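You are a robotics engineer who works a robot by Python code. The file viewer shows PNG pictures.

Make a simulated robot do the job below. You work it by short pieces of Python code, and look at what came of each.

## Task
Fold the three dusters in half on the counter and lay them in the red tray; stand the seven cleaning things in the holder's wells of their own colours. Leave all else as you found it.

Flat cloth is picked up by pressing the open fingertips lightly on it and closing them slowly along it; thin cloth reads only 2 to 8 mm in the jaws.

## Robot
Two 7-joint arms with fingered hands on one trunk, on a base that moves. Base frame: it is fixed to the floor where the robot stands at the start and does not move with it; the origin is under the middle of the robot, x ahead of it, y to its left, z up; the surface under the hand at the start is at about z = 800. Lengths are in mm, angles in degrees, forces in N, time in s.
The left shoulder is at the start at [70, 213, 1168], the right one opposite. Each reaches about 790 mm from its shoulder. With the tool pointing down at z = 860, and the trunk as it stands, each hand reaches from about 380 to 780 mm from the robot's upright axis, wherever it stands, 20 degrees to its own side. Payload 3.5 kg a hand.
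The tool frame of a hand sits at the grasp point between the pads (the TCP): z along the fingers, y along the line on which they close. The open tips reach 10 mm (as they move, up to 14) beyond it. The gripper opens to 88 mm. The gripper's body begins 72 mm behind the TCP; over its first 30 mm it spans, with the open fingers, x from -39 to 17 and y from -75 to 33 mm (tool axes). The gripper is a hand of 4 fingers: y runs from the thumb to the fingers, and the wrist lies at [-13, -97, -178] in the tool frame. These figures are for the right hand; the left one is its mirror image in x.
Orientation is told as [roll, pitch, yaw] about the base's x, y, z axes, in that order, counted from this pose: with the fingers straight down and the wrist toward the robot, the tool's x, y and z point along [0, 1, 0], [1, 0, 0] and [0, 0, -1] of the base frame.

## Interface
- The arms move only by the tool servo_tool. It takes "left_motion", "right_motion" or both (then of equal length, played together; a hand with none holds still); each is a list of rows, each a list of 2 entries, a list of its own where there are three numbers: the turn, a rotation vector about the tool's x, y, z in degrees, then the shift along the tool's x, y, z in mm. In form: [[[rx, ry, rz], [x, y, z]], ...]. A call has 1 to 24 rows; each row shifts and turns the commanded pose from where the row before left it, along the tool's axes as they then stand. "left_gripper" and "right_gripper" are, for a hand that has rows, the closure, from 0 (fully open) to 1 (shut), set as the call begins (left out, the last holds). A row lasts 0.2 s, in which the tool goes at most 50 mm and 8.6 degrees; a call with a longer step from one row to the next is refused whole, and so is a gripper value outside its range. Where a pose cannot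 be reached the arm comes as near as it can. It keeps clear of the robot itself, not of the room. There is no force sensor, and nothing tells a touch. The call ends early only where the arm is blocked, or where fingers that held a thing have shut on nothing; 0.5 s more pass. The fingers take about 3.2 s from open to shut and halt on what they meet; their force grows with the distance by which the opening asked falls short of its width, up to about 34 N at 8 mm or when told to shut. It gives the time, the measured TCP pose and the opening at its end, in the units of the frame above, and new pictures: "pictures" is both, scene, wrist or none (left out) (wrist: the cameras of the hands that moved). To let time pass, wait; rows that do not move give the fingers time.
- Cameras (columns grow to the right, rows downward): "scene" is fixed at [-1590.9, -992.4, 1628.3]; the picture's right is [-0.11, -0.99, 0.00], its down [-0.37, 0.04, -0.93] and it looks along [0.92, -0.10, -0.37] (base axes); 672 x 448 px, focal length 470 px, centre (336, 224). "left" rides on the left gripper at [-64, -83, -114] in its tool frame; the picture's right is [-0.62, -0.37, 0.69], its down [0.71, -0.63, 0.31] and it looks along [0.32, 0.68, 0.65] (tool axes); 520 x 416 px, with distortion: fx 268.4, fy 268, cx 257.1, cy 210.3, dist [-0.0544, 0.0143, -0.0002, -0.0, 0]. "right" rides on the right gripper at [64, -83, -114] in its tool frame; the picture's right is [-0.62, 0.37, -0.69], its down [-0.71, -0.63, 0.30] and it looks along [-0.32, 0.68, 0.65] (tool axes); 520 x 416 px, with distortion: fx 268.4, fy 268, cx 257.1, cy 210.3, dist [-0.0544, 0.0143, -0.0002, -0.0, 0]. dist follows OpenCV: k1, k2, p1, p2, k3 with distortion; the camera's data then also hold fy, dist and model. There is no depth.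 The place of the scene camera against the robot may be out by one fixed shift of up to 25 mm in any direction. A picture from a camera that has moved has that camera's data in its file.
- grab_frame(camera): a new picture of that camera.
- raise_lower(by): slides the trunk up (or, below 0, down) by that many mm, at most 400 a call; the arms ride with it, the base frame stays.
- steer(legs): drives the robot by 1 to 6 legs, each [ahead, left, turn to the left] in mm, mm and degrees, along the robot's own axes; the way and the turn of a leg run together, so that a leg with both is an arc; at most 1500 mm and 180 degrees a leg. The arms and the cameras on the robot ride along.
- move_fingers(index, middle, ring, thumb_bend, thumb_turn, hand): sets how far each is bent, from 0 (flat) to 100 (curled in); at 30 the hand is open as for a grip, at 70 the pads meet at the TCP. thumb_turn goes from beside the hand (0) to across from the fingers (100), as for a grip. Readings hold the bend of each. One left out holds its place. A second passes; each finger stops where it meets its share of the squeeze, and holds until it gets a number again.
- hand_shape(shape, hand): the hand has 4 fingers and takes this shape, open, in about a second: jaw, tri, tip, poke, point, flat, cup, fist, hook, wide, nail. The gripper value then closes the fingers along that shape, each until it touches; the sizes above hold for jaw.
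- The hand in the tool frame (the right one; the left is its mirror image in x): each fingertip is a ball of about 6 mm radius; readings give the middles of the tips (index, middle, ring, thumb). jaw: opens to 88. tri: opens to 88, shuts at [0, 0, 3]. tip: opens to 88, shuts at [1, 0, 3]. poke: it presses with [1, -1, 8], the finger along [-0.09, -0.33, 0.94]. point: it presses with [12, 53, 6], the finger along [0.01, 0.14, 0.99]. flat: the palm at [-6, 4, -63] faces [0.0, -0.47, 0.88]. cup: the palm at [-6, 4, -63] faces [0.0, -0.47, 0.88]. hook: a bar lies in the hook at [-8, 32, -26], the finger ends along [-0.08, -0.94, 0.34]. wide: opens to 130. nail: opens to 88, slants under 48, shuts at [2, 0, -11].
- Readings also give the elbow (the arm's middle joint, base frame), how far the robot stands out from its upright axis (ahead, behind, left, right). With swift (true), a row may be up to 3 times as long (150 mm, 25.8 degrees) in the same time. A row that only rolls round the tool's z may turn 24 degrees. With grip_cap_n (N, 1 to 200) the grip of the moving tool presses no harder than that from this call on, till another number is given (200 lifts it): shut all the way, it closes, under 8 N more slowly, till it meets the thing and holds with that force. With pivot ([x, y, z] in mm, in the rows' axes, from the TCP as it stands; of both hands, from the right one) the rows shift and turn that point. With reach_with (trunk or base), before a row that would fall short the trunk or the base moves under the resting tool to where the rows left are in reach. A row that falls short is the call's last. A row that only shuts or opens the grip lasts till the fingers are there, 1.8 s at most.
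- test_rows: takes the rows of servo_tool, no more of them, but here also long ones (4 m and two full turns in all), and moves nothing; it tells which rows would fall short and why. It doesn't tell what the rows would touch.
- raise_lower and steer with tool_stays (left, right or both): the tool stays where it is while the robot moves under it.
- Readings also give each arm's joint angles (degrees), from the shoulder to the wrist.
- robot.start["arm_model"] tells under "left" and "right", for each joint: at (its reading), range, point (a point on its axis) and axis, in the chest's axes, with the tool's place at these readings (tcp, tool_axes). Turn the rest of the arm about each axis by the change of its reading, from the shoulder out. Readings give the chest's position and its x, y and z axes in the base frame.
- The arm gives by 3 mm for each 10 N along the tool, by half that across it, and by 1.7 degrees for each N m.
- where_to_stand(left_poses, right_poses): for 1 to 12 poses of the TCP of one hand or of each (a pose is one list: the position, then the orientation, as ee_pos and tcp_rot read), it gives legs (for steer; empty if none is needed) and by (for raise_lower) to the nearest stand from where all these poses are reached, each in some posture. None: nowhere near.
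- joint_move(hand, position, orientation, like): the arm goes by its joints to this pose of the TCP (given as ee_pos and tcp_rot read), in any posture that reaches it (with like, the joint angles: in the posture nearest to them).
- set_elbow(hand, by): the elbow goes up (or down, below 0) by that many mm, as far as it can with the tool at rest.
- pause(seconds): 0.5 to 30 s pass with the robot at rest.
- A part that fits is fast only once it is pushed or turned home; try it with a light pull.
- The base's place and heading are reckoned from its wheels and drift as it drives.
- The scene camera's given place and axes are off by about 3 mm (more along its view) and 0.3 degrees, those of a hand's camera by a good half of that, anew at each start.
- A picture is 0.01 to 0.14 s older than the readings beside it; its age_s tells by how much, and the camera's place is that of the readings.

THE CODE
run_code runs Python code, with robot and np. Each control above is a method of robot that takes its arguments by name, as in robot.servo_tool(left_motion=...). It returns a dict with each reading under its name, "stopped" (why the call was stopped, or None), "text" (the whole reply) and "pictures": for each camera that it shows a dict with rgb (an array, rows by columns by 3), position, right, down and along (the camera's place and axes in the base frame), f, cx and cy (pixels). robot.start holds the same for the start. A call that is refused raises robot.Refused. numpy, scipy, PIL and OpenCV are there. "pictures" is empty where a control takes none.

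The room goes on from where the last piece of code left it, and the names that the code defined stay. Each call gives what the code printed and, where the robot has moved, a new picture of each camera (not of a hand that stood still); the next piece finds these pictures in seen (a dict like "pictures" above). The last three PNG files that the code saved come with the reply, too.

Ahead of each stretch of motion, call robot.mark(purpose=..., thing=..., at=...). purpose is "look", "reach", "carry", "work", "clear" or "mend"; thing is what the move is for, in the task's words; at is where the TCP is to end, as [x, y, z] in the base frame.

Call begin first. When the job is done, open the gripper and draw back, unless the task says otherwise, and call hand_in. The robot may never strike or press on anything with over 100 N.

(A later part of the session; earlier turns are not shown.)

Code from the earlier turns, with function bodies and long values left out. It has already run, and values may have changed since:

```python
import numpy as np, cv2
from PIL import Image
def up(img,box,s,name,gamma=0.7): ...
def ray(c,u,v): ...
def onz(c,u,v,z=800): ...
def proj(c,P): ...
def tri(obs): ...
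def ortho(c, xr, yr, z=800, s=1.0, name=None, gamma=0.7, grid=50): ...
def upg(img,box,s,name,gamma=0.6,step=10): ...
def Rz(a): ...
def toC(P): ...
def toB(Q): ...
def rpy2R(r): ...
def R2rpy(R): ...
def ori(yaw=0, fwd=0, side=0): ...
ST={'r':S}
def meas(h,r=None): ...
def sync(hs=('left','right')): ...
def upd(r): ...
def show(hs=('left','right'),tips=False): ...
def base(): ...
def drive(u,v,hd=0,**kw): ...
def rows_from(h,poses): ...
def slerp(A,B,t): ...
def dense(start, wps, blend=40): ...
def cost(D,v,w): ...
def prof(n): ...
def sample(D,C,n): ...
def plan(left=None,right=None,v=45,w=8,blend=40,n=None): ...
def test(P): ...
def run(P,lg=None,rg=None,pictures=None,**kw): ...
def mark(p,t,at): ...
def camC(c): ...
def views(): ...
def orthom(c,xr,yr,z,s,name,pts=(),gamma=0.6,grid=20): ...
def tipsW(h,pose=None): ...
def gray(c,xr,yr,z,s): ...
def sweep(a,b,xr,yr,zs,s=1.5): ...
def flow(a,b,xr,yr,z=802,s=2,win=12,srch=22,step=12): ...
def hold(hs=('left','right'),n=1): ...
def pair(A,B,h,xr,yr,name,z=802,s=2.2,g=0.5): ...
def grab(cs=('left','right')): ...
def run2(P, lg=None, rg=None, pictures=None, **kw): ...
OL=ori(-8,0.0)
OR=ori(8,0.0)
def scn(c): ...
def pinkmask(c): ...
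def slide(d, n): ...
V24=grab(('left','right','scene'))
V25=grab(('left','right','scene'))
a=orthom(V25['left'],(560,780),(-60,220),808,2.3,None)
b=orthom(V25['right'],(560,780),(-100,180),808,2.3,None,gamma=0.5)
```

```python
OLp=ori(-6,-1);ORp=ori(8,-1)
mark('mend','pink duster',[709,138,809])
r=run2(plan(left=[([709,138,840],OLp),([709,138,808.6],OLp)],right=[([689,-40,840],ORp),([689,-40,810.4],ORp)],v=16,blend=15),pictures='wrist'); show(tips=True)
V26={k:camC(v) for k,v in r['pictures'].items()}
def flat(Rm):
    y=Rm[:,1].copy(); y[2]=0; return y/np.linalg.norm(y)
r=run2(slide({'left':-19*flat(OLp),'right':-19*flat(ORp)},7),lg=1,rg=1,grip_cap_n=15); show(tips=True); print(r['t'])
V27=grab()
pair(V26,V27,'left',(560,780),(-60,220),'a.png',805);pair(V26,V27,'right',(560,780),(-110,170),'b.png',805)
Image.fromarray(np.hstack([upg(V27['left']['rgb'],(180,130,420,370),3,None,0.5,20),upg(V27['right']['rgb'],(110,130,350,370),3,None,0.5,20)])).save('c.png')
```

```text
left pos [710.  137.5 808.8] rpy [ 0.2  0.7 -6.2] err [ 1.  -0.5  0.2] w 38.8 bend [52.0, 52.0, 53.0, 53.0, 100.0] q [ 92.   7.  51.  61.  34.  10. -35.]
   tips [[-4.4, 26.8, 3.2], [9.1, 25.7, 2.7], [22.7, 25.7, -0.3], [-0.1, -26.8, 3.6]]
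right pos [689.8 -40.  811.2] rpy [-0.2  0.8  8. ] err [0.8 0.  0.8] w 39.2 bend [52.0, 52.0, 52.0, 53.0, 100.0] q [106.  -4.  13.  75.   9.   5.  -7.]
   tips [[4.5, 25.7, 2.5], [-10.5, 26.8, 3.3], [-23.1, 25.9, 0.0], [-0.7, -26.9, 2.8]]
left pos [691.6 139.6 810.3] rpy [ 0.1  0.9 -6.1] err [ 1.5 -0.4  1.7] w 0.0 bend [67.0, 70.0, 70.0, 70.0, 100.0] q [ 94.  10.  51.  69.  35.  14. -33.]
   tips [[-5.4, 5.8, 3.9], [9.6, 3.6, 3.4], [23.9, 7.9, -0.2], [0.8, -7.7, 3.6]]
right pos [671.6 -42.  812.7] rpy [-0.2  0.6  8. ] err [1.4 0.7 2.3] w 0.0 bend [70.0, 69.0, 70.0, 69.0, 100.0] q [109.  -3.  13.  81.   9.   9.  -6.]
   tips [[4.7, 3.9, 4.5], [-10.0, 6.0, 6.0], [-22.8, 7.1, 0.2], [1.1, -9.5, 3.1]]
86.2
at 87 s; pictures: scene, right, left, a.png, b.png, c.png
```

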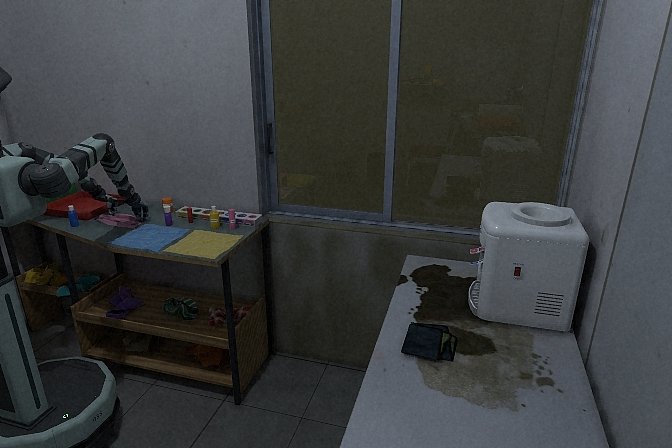

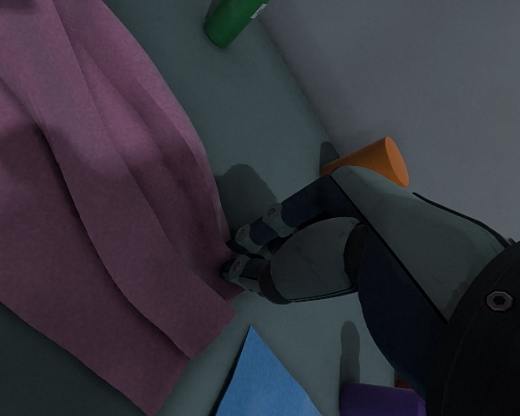

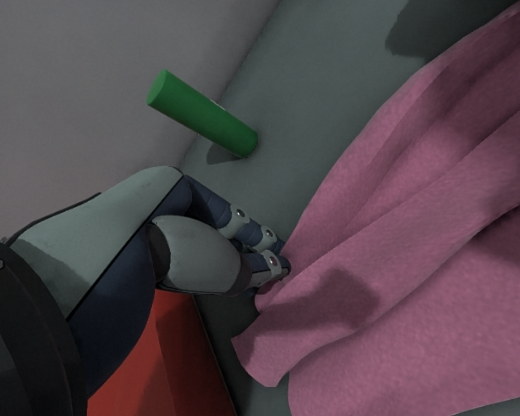

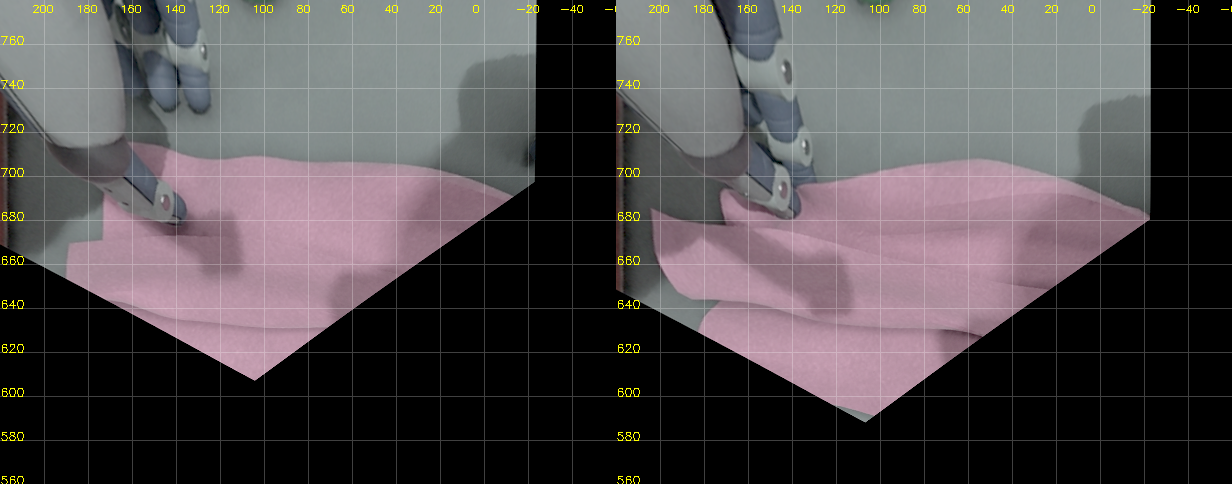

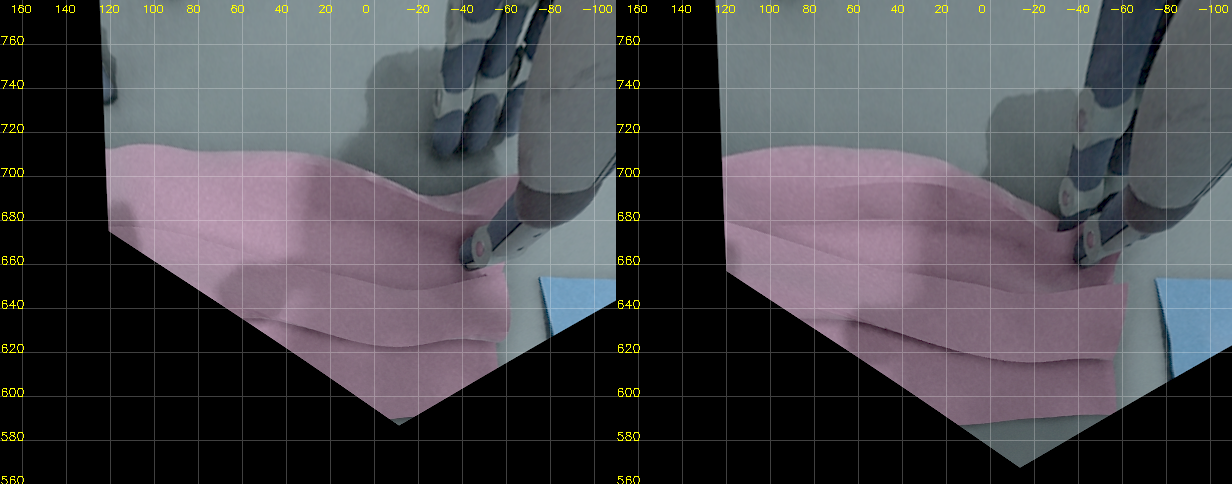

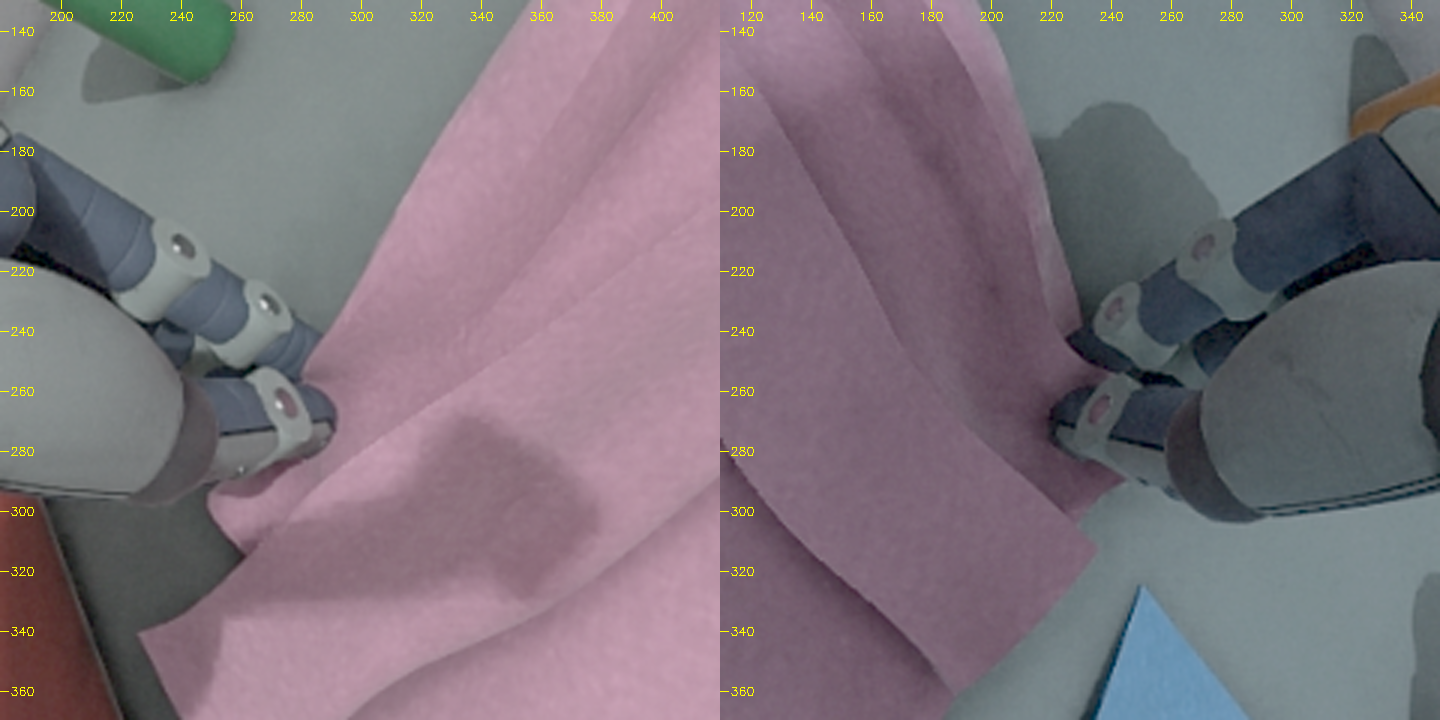

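```python
mark('mend','pink duster',[632,142,940])
r=run2(plan(left=[([688,140,860],OLp),([660,142,915],OLp),([628,144,940],OLp)],right=[([670,-42,862],ORp),([652,-40,915],ORp),([622,-38,942],ORp)],v=20,blend=25)); show(tips=True)
V28=grab(('left','right','scene'))
upg(V28['scene']['rgb'],(70,175,160,240),12,'c.png')
```

```text
left pos [628.4 144.  940.4] rpy [ 0.1  1.  -6.2] err [0.4 0.  0.4] w 0.0 bend [66.0, 72.0, 72.0, 70.0, 100.0] q [113.  20.  60.  97.  53.  16. -21.]
   tips [[-4.8, 4.9, 3.6], [10.0, -2.0, 1.6], [22.5, -2.4, 0.0], [0.4, -0.4, 1.3]]
right pos [622.8 -37.8 942.7] rpy [-0.1  1.3  8.1] err [0.8 0.2 0.7] w 0.0 bend [70.0, 71.0, 72.0, 70.0, 100.0] q [134.   0.  19. 104.  14.   5.  -3.]
   tips [[4.7, 3.9, 4.5], [-9.2, 1.7, 4.2], [-23.2, -1.5, -0.6], [0.7, -7.0, 2.4]]
at 91 s; pictures: scene, right, left, c.png
```

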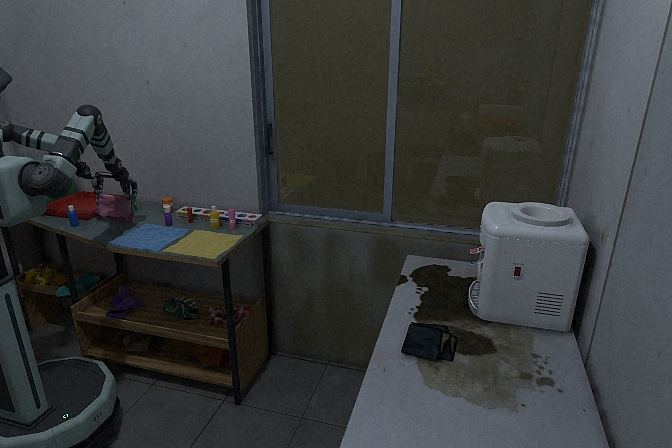

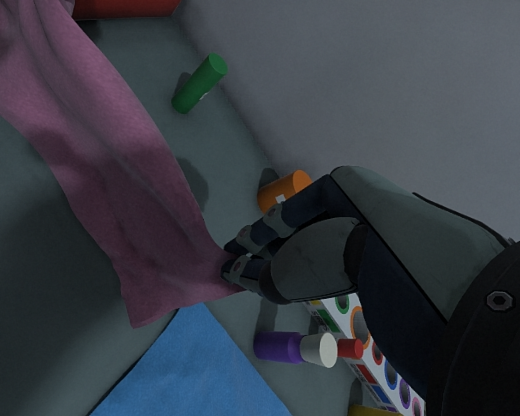

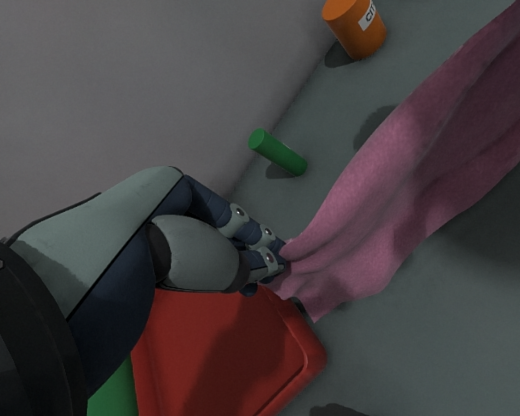

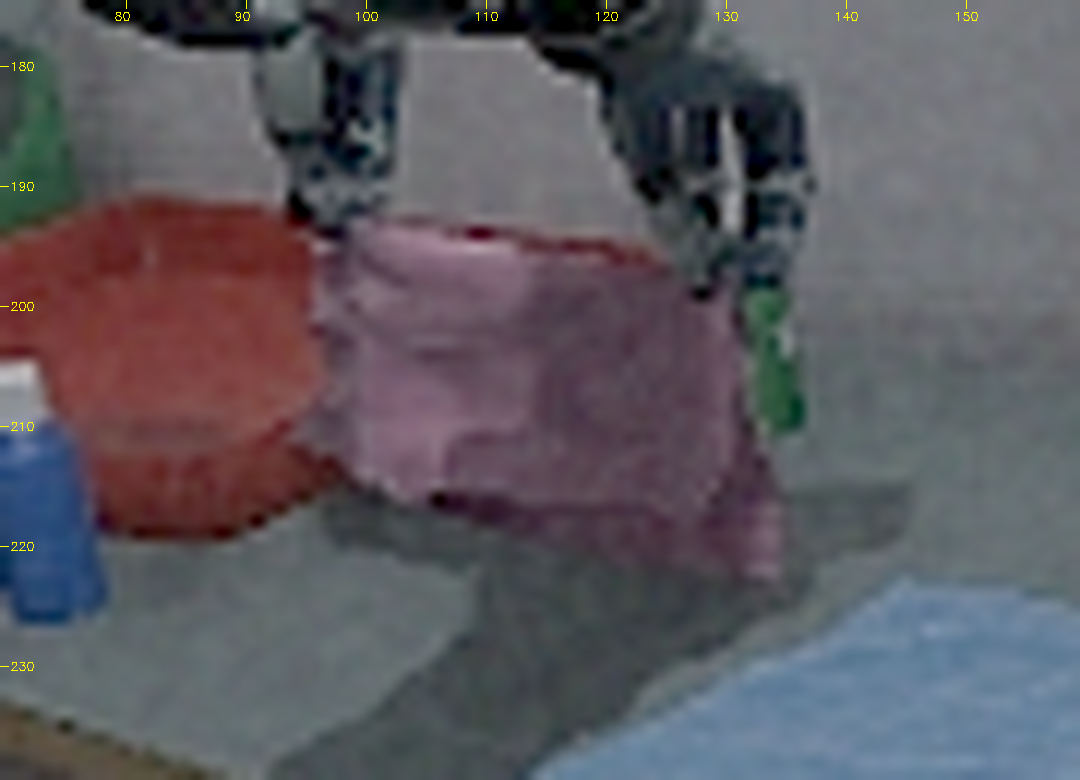

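```python
upg(V28['left']['rgb'],(200,0,520,416),2.4,'a.png',0.55,20);upg(V28['right']['rgb'],(0,0,330,416),2.4,'b.png',0.45,20)
sc_=scn(V28['scene'])
for p in [(132,329),(120,288)]:
    for q in [(128,217),(134.5,223)]: print(p,q,tri([(V28['right'],*p),(sc_,*q)]))
print(tri([(V28['left'],315,322),(sc_,94.5,211.5)]),tri([(V28['left'],382,292),(sc_,103,216.5)]))
```

```text
(132, 329) (128, 217) (array([581.2, -46.5, 853.7]), [2.6, 2.6])
(132, 329) (134.5, 223) (array([593. , -60.5, 818.2]), [7.7, 7.7])
(120, 288) (128, 217) (array([600.1, -24.3, 842.5]), [6.9, 6.9])
(120, 288) (134.5, 223) (array([615.4, -34.4, 804.6]), [12.9, 12.9])
(array([630.5, 191. , 840.2]), [4.9, 4.9]) (array([614.6, 132.6, 824.9]), [6.2, 6.2])
at 91 s; pictures: a.png, b.png
```

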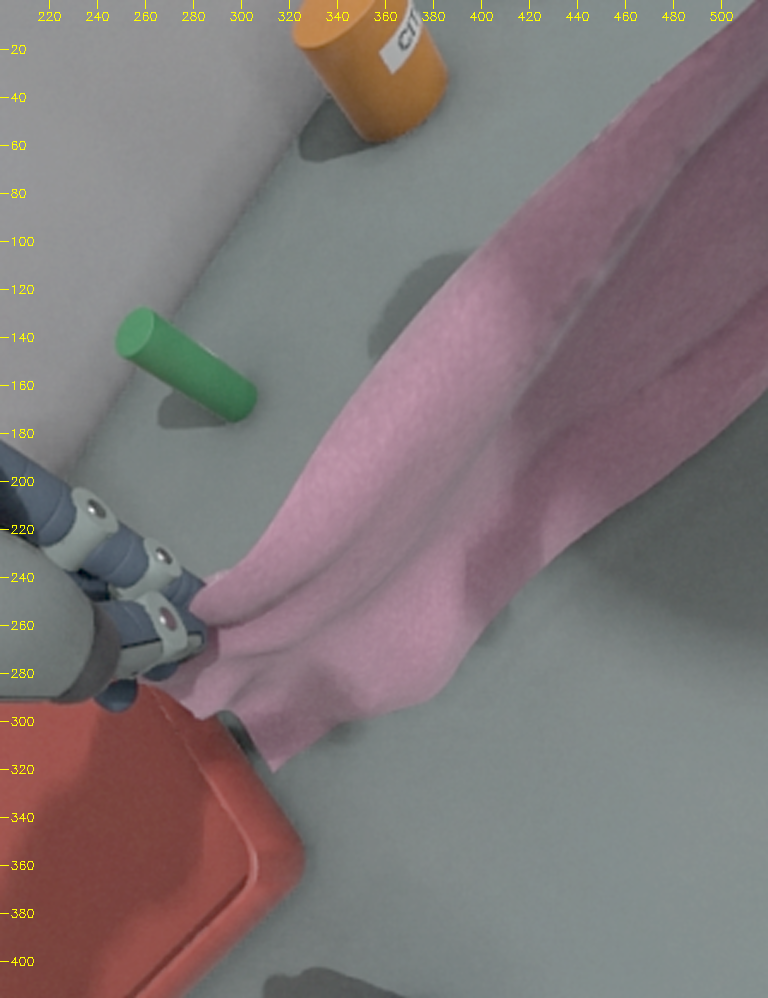

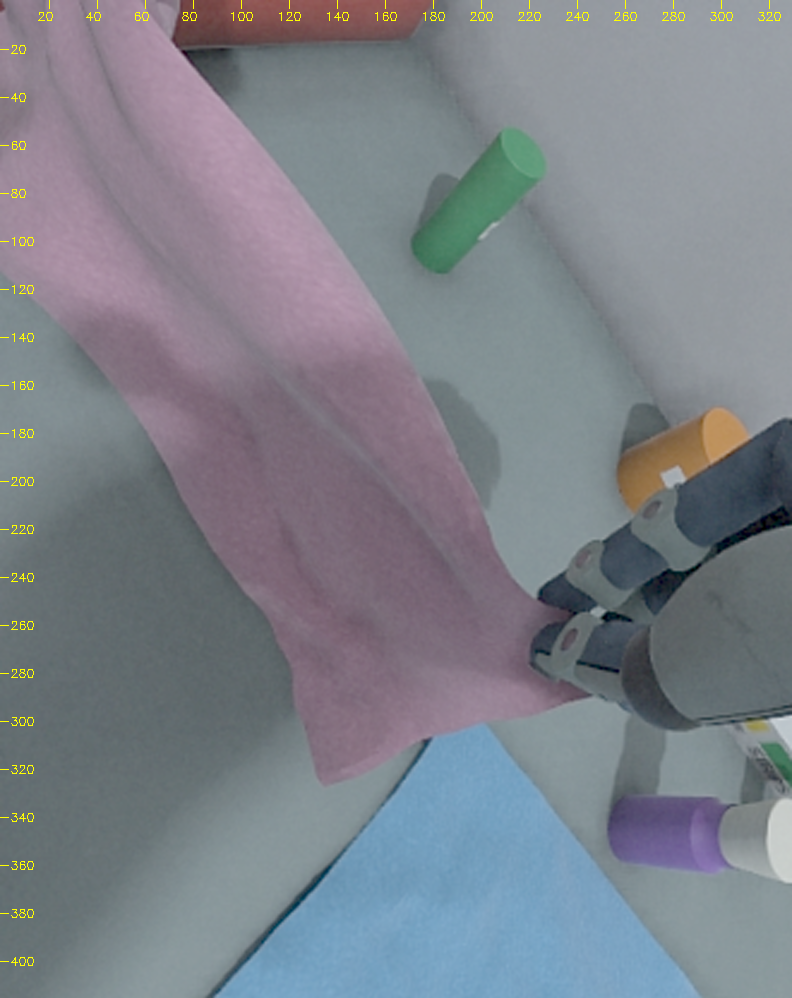

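```python
mark('work','pink duster',[734,144,826])
r=run2(plan(left=[([645,144,906],OLp),([700,144,868],ori(-6,-3)),([732,144,826],ori(-6,-5))],right=[([636,-38,906],ORp),([686,-38,864],ori(8,-3)),([718,-38,826],ori(8,-5))],v=16,blend=25)); show(tips=True)
V29=grab(('left','right','scene'))
upg(V29['scene']['rgb'],(80,195,160,240),14,'c.png')
a=orthom(V29['left'],(580,800),(-60,220),806,2.3,None);b=orthom(V29['right'],(580,800),(-100,180),806,2.3,None,gamma=0.5)
Image.fromarray(np.hstack([a,b])).save('a.png')
```

```text
left pos [733.6 143.9 827.1] rpy [-0.1  5.1 -6.2] err [ 1.6 -0.1  1.1] w 0.0 bend [66.0, 72.0, 72.0, 70.0, 100.0] q [ 92.   2.  50.  46.  38.  -4. -39.]
   tips [[-4.1, 6.3, 4.7], [10.0, -2.0, 1.6], [22.5, -2.4, 0.0], [0.4, -0.4, 1.3]]
right pos [719.1 -37.8 826.2] rpy [0.1 5.2 8.2] err [1.1 0.2 0.2] w 0.0 bend [70.0, 71.0, 72.0, 70.0, 100.0] q [103.  -4.  14.  61.  10. -10.  -9.]
   tips [[4.7, 3.9, 4.5], [-9.2, 1.7, 4.2], [-23.2, -1.5, -0.6], [0.7, -7.0, 2.4]]
at 95 s; pictures: scene, right, left, c.png, a.png
```

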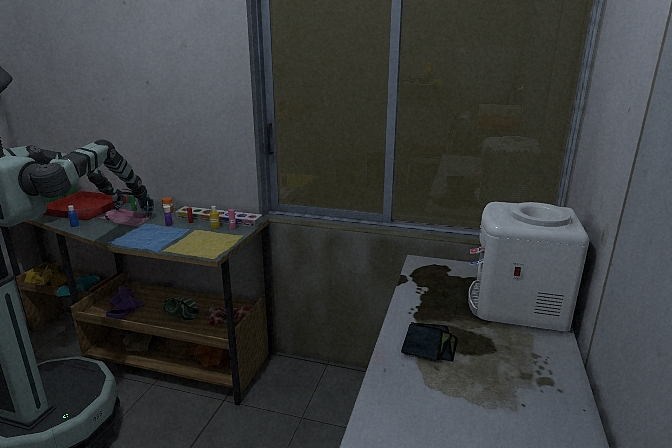

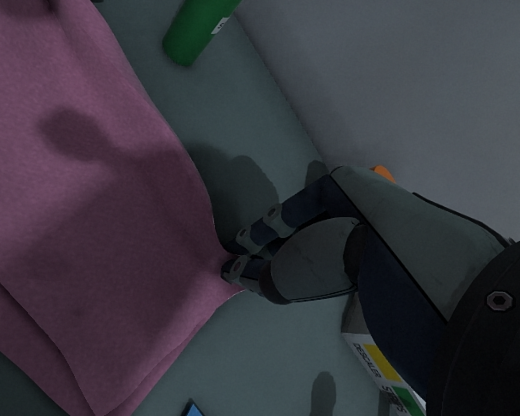

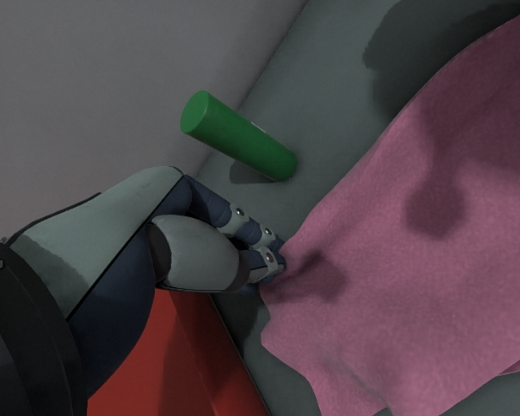

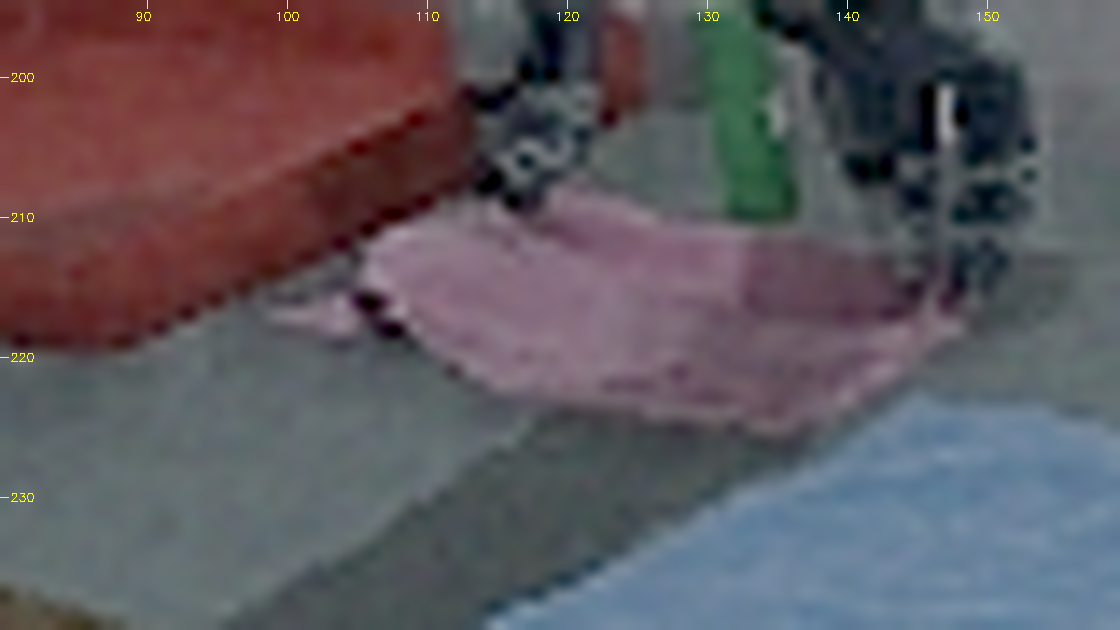

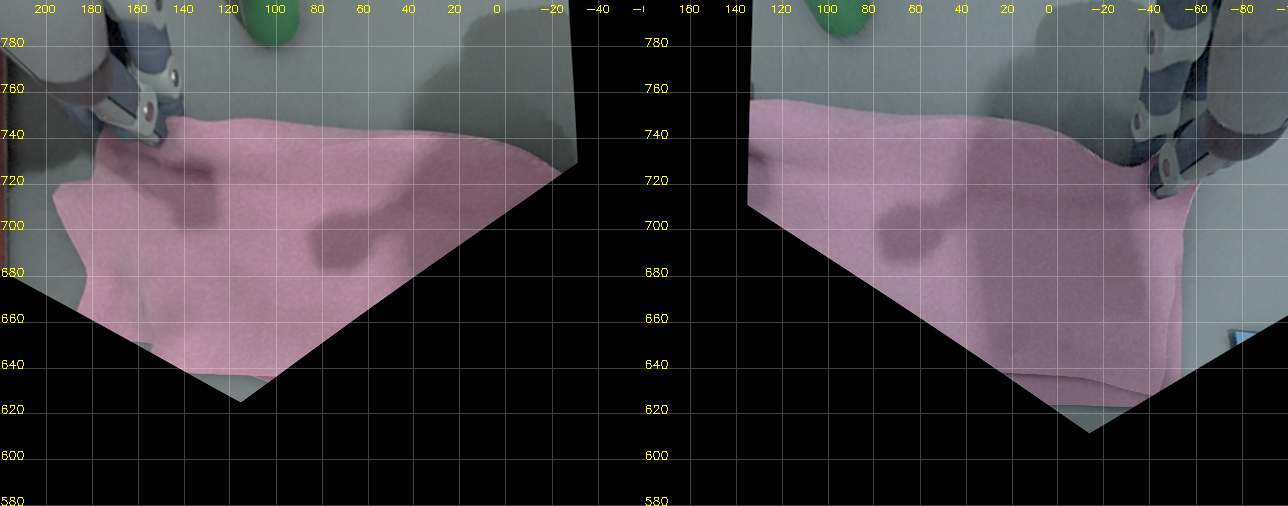

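```python
mark('clear','pink duster',[690,140,900])
r=run2(slide({'left':[0,0,3],'right':[0,0,3]},4),lg=0.55,rg=0.55)
r=run2(plan(left=[([730,144,860],ori(-6,-3)),([680,140,900],ori(-6,0))],right=[([716,-38,860],ori(8,-3)),([670,-40,900],ori(8,0))],v=22,blend=25)); show(tips=True)
V30=grab(('left','right','scene'))
upg(V30['scene']['rgb'],(80,195,160,240),14,'c.png')
a=orthom(V30['left'],(580,800),(-60,220),806,2.3,None);b=orthom(V30['right'],(580,800),(-100,180),806,2.3,None,gamma=0.5)
Image.fromarray(np.hstack([a,b])).save('a.png')
```

```text
left pos [680.8 139.7 900.6] rpy [ 0.2  0.2 -6. ] err [ 0.8 -0.3  0.6] w 39.4 bend [52.0, 52.0, 52.0, 52.0, 100.0] q [105.  15.  57.  80.  46.  14. -29.]
   tips [[-5.0, 25.8, 3.5], [9.0, 26.0, 2.5], [23.3, 26.7, -0.4], [0.1, -27.0, 2.3]]
right pos [670.5 -39.3 900.3] rpy [0.2 0.3 8.2] err [0.5 0.7 0.3] w 38.8 bend [52.0, 52.0, 52.0, 54.0, 100.0] q [123.  -1.  16.  90.  11.   4.  -6.]
   tips [[5.7, 25.9, 2.9], [-9.3, 26.6, 3.4], [-23.5, 26.7, 0.9], [0.5, -26.9, 3.0]]
at 99 s; pictures: scene, right, left, c.png, a.png
```

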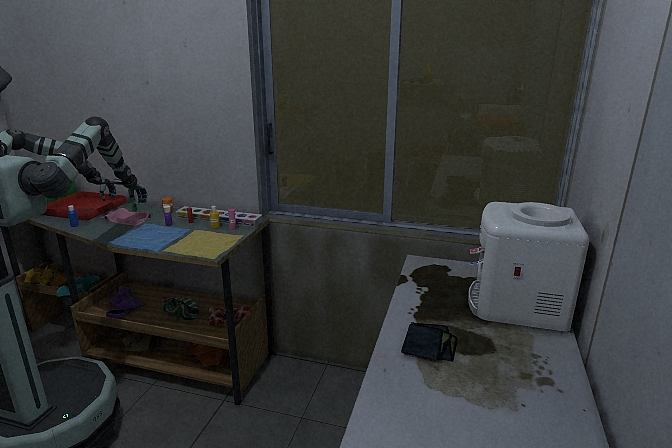

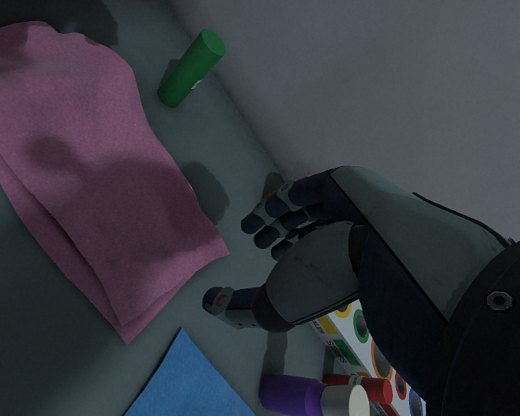

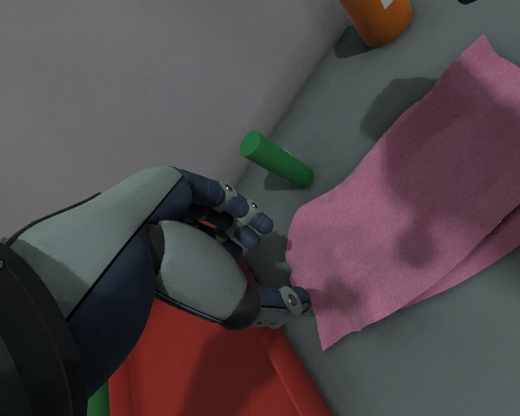

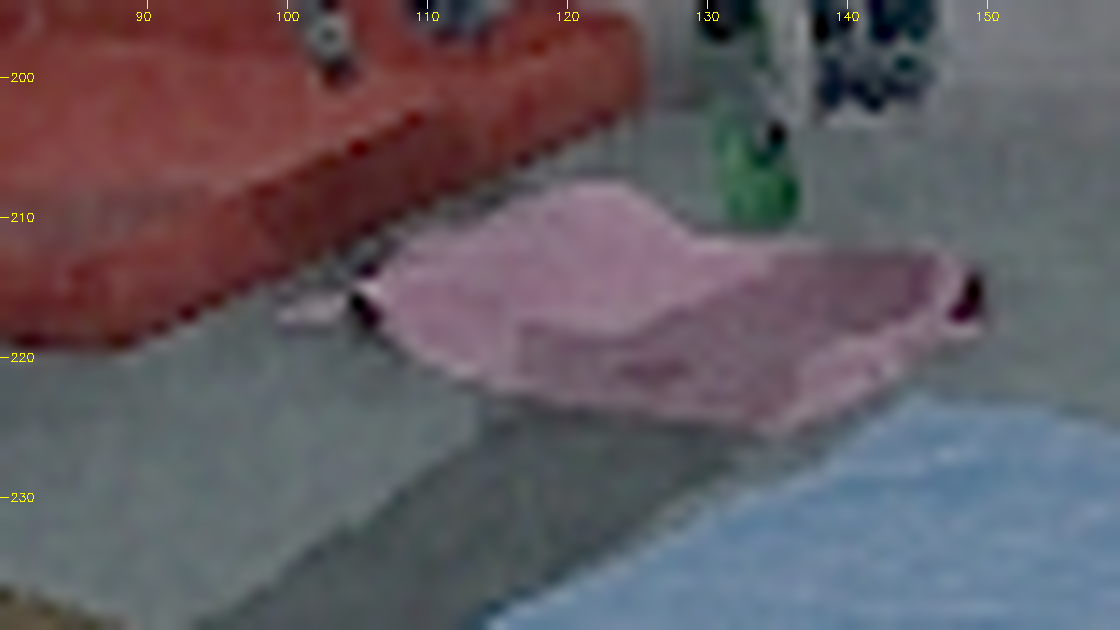

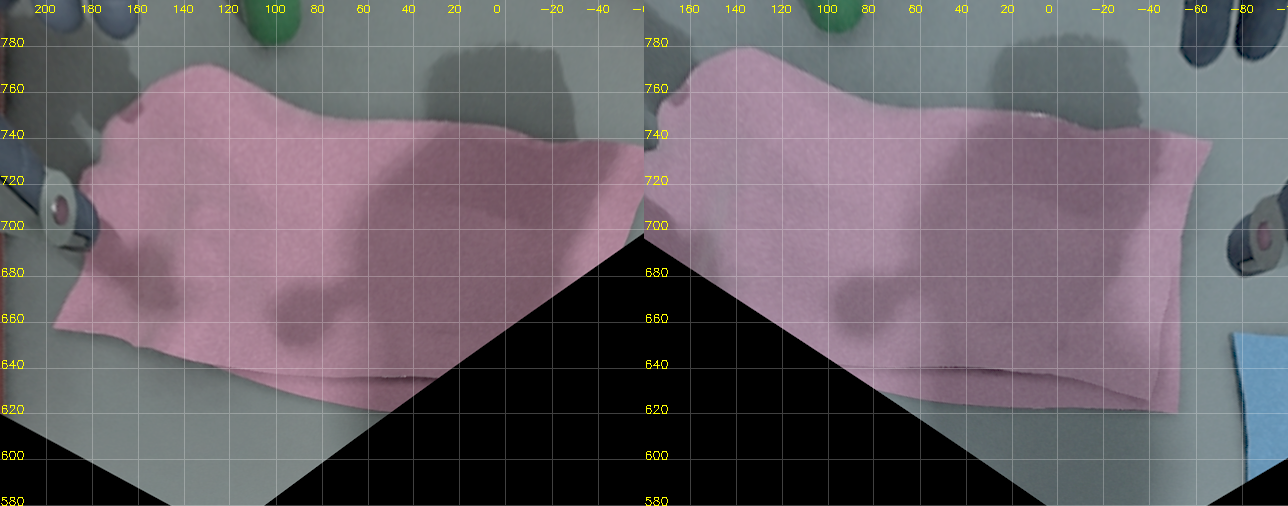

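```python
mark('reach','blue duster',[545,-112,875])
r=run2(plan(left=[([565,152,875],OL)],right=[([565,-24,875],OR)],v=35),lg=0.34,rg=0.34)
r=drive(37,-200,0); show()
V31=grab(('left','right','scene'))
a=orthom(V31['left'],(400,720),(-340,-20),803,2.,None,tipsW('left'));b=orthom(V31['right'],(400,720),(-380,-60),803,2.,None,tipsW('right'),gamma=0.5)
Image.fromarray(np.hstack([a,b])).save('a.png')
```

```text
base [  41.  -202.4   -0.2]
left pos [ 543.7 -114.5  875.5] rpy [-0.1  0.2 -8. ] err [0. 0. 0.] w 59.6 bend [44.0, 44.0, 44.0, 43.0, 99.0] q [107.  24.  56. 112.  50.  31. -16.]
right pos [ 542.5 -290.   875.5] rpy [0.  0.1 7.9] err [0. 0. 0.] w 57.6 bend [44.0, 44.0, 44.0, 44.0, 99.0] q [128.  -4.  20. 114.  16.  23.   4.]
at 103 s; pictures: scene, right, left, a.png
```

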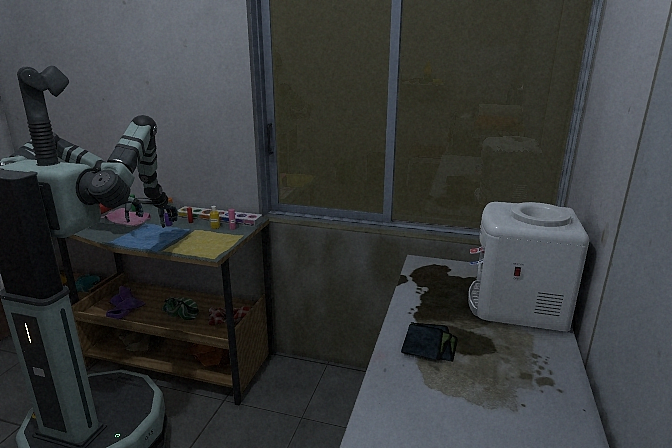

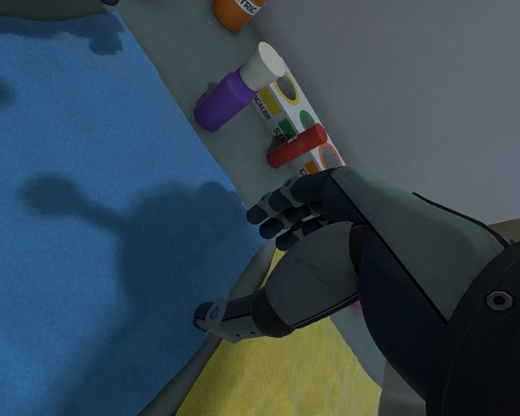

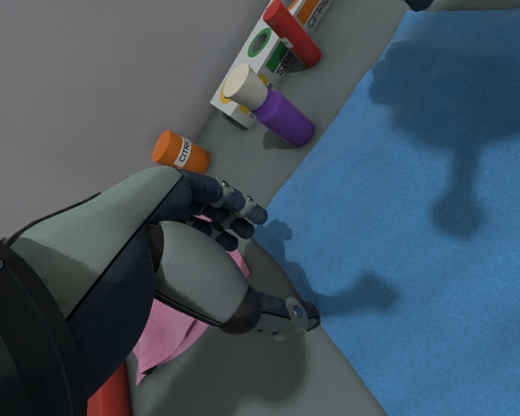

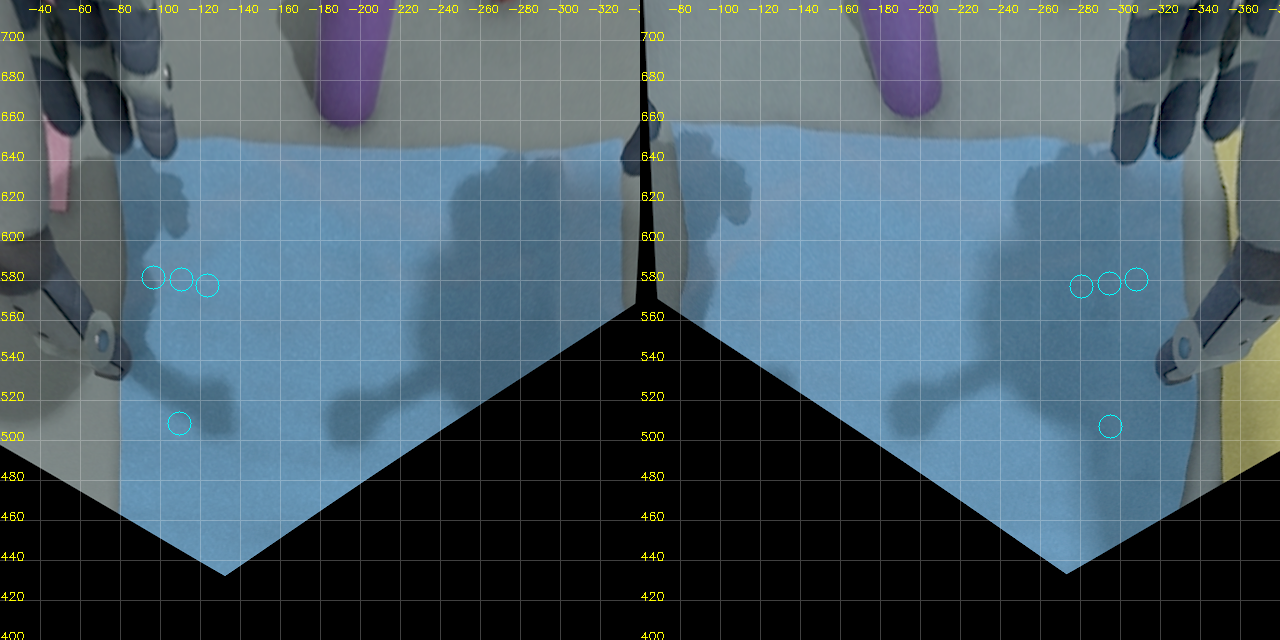

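```python
mark('reach','blue duster',[529,-114,809])
r=run2(plan(left=[([530,-114,835],OL),([529,-114,808.3],OL)],right=[([528,-296,836],OR),([527,-296,810.2],OR)],v=16,blend=10),pictures='wrist'); show(tips=True)
V32={k:camC(v) for k,v in r['pictures'].items()}
```

```text
left pos [ 528.6 -113.8  809.4] rpy [-0.1  0.1 -7.9] err [-0.4  0.2  1.1] w 59.6 bend [44.0, 44.0, 44.0, 43.0, 99.0] q [ 99.  22.  50. 109.  42.  39. -19.]
   tips [[-4.6, 34.6, 3.0], [8.8, 35.5, 2.4], [22.9, 34.6, -0.3], [-0.4, -35.9, 2.9]]
right pos [ 527.6 -296.5  810.9] rpy [-0.2  0.   7.9] err [ 0.6 -0.5  0.7] w 57.6 bend [44.0, 44.0, 44.0, 44.0, 99.0] q [116.  -6.  17. 111.  15.  32.   4.]
   tips [[4.6, 35.4, 2.9], [-9.4, 34.6, 3.0], [-23.5, 34.7, -0.3], [-0.4, -36.2, 3.3]]
at 105 s; pictures: scene, right, left
```

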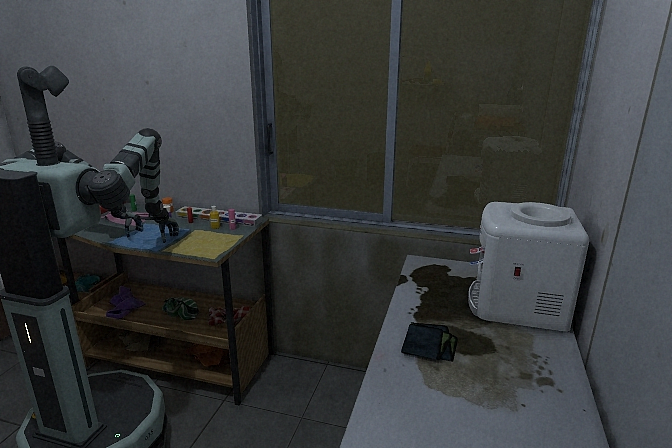

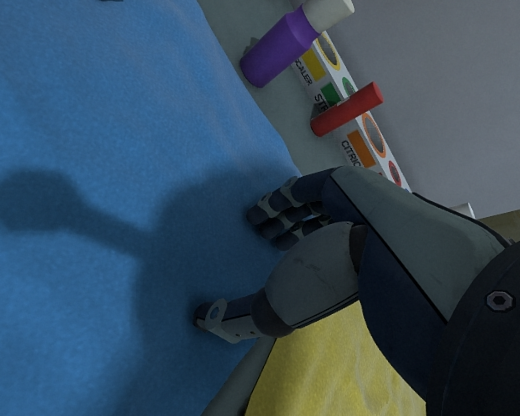

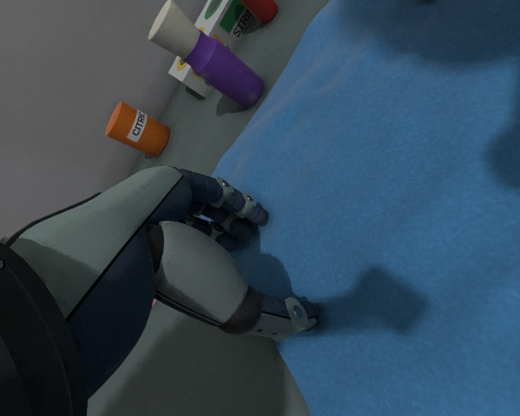

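```python
def gap(h):
    t=np.array(ST['r'][h+'_fingertips']); return [round(float(np.linalg.norm(t[i]-t[3])),1) for i in (0,1)]
mark('work','blue duster',[500,-110,809])
r=run2(slide({'left':-29*flat(OL)+[0,0,0.4],'right':-29*flat(OR)+[0,0,0.2]},11),lg=1,rg=1,grip_cap_n=15); show(tips=True); print(gap('left'),gap('right'))
V33=grab()
pair(V32,V33,'left',(390,690),(-340,-40),'a.png');pair(V32,V33,'right',(390,690),(-370,-70),'b.png')
```

```text
left pos [ 499.3 -110.7  810.2] rpy [-0.1  0.1 -8. ] err [-1.  -0.7  1.5] w 11.6 bend [65.0, 51.0, 72.0, 71.0, 100.0] q [ 99.  23.  51. 115.  45.  43. -15.]
   tips [[-4.9, 11.5, 2.7], [8.9, 26.0, 4.8], [22.7, -0.6, -0.6], [-0.4, -8.0, 3.6]]
right pos [ 498.  -299.7  811.3] rpy [-0.2  0.   7.9] err [-0.3  0.3  0.9] w 11.0 bend [63.0, 53.0, 71.0, 71.0, 100.0] q [117.  -6.  18. 118.  17.  37.   6.]
   tips [[5.3, 12.7, 4.0], [-9.0, 25.1, 2.8], [-23.3, 0.3, 0.8], [0.6, -6.9, 2.2]]
[20.0, 35.3] [20.2, 33.4]
at 109 s; pictures: scene, right, left, a.png, b.png
```

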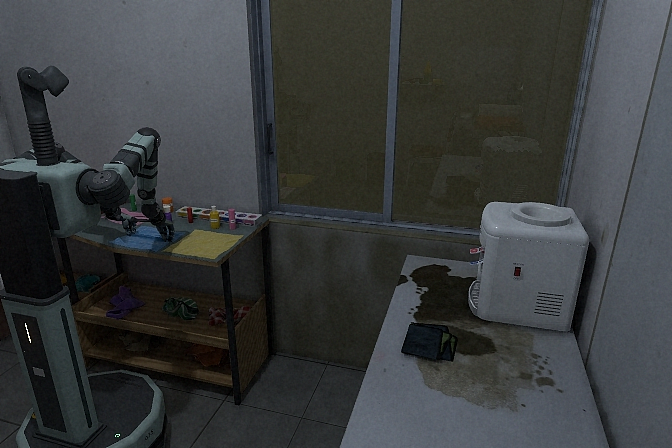

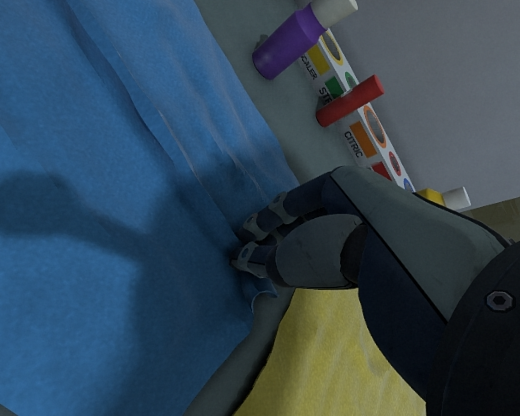

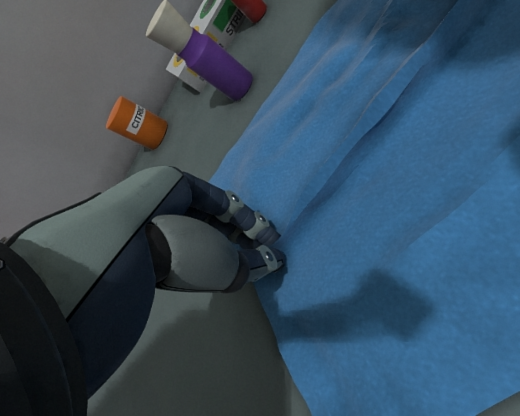

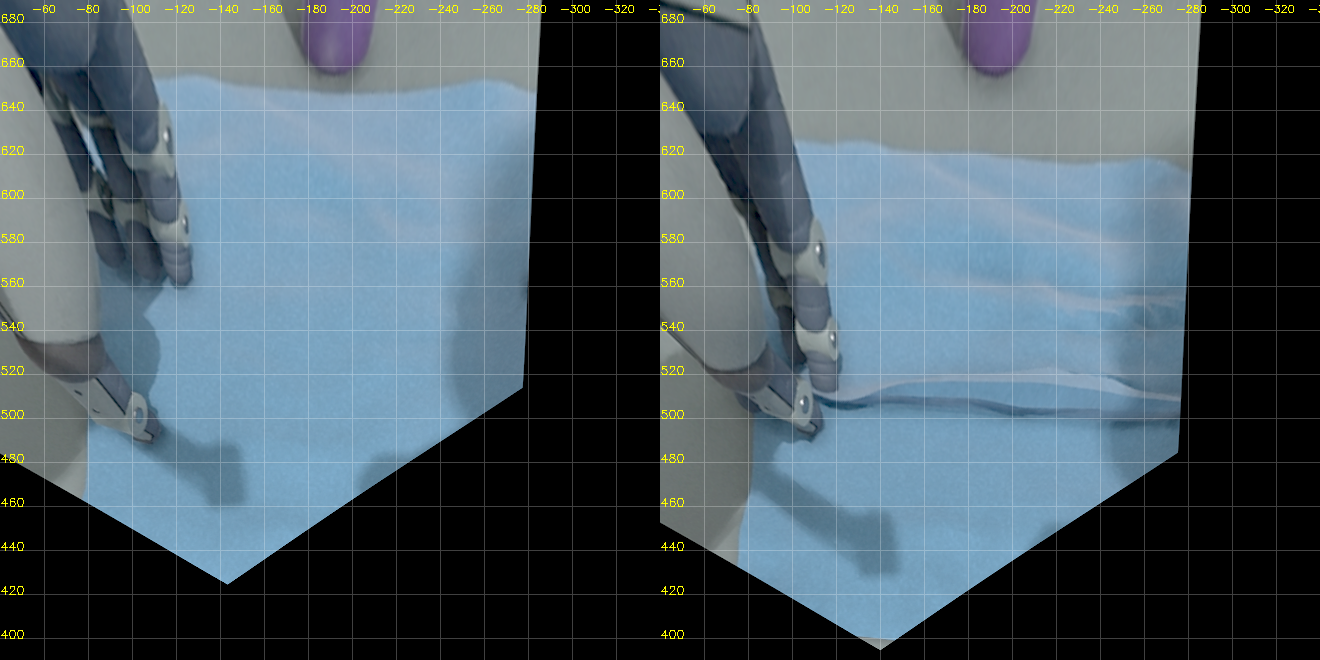

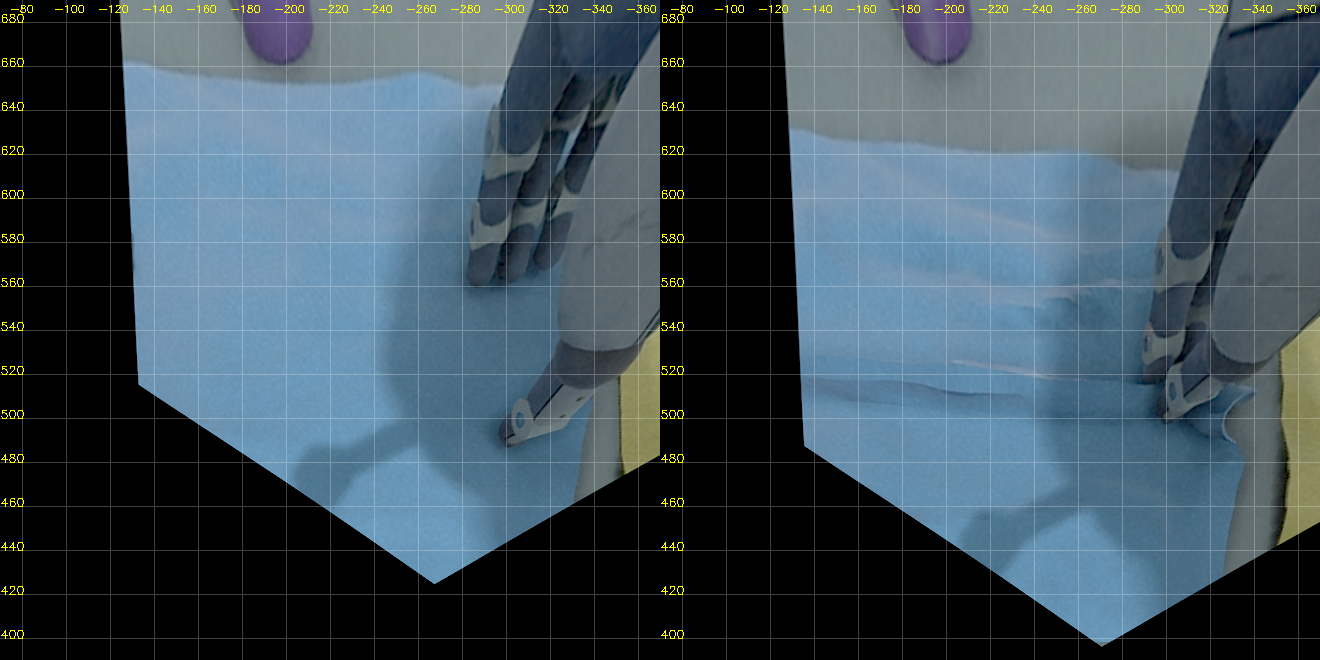

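```python
r=run2(slide({'left':[0,0,1.7],'right':[0,0,1.3]},3),lg=1,rg=1,grip_cap_n=24); show(tips=True); print(gap('left'),gap('right'))
V34=grab()
Image.fromarray(np.hstack([upg(V34['left']['rgb'],(180,130,420,370),3,None,0.5,20),upg(V34['right']['rgb'],(110,130,350,370),3,None,0.5,20)])).save('c.png')
```

```text
left pos [ 499.5 -111.5  810. ] rpy [-0.3  0.3 -8. ] err [-0.8 -1.6 -0.4] w 6.0 bend [63.0, 61.0, 65.0, 70.0, 100.0] q [ 99.  23.  51. 115.  45.  43. -14.]
   tips [[-1.9, 13.1, 4.3], [9.0, 18.5, 2.5], [22.8, 12.6, 0.5], [2.7, 4.0, 0.6]]
right pos [ 499.  -299.7  812.1] rpy [-0.1  0.1  7.9] err [0.7 0.4 0.4] w 1.6 bend [63.0, 61.0, 67.0, 70.0, 100.0] q [118.  -6.  18. 118.  17.  36.   6.]
   tips [[4.4, 12.9, 3.8], [-9.2, 15.9, 1.7], [-22.5, 9.1, 0.1], [-0.9, 3.8, 0.9]]
[10.8, 15.9] [10.9, 14.7]
at 110 s; pictures: scene, right, c.png
```

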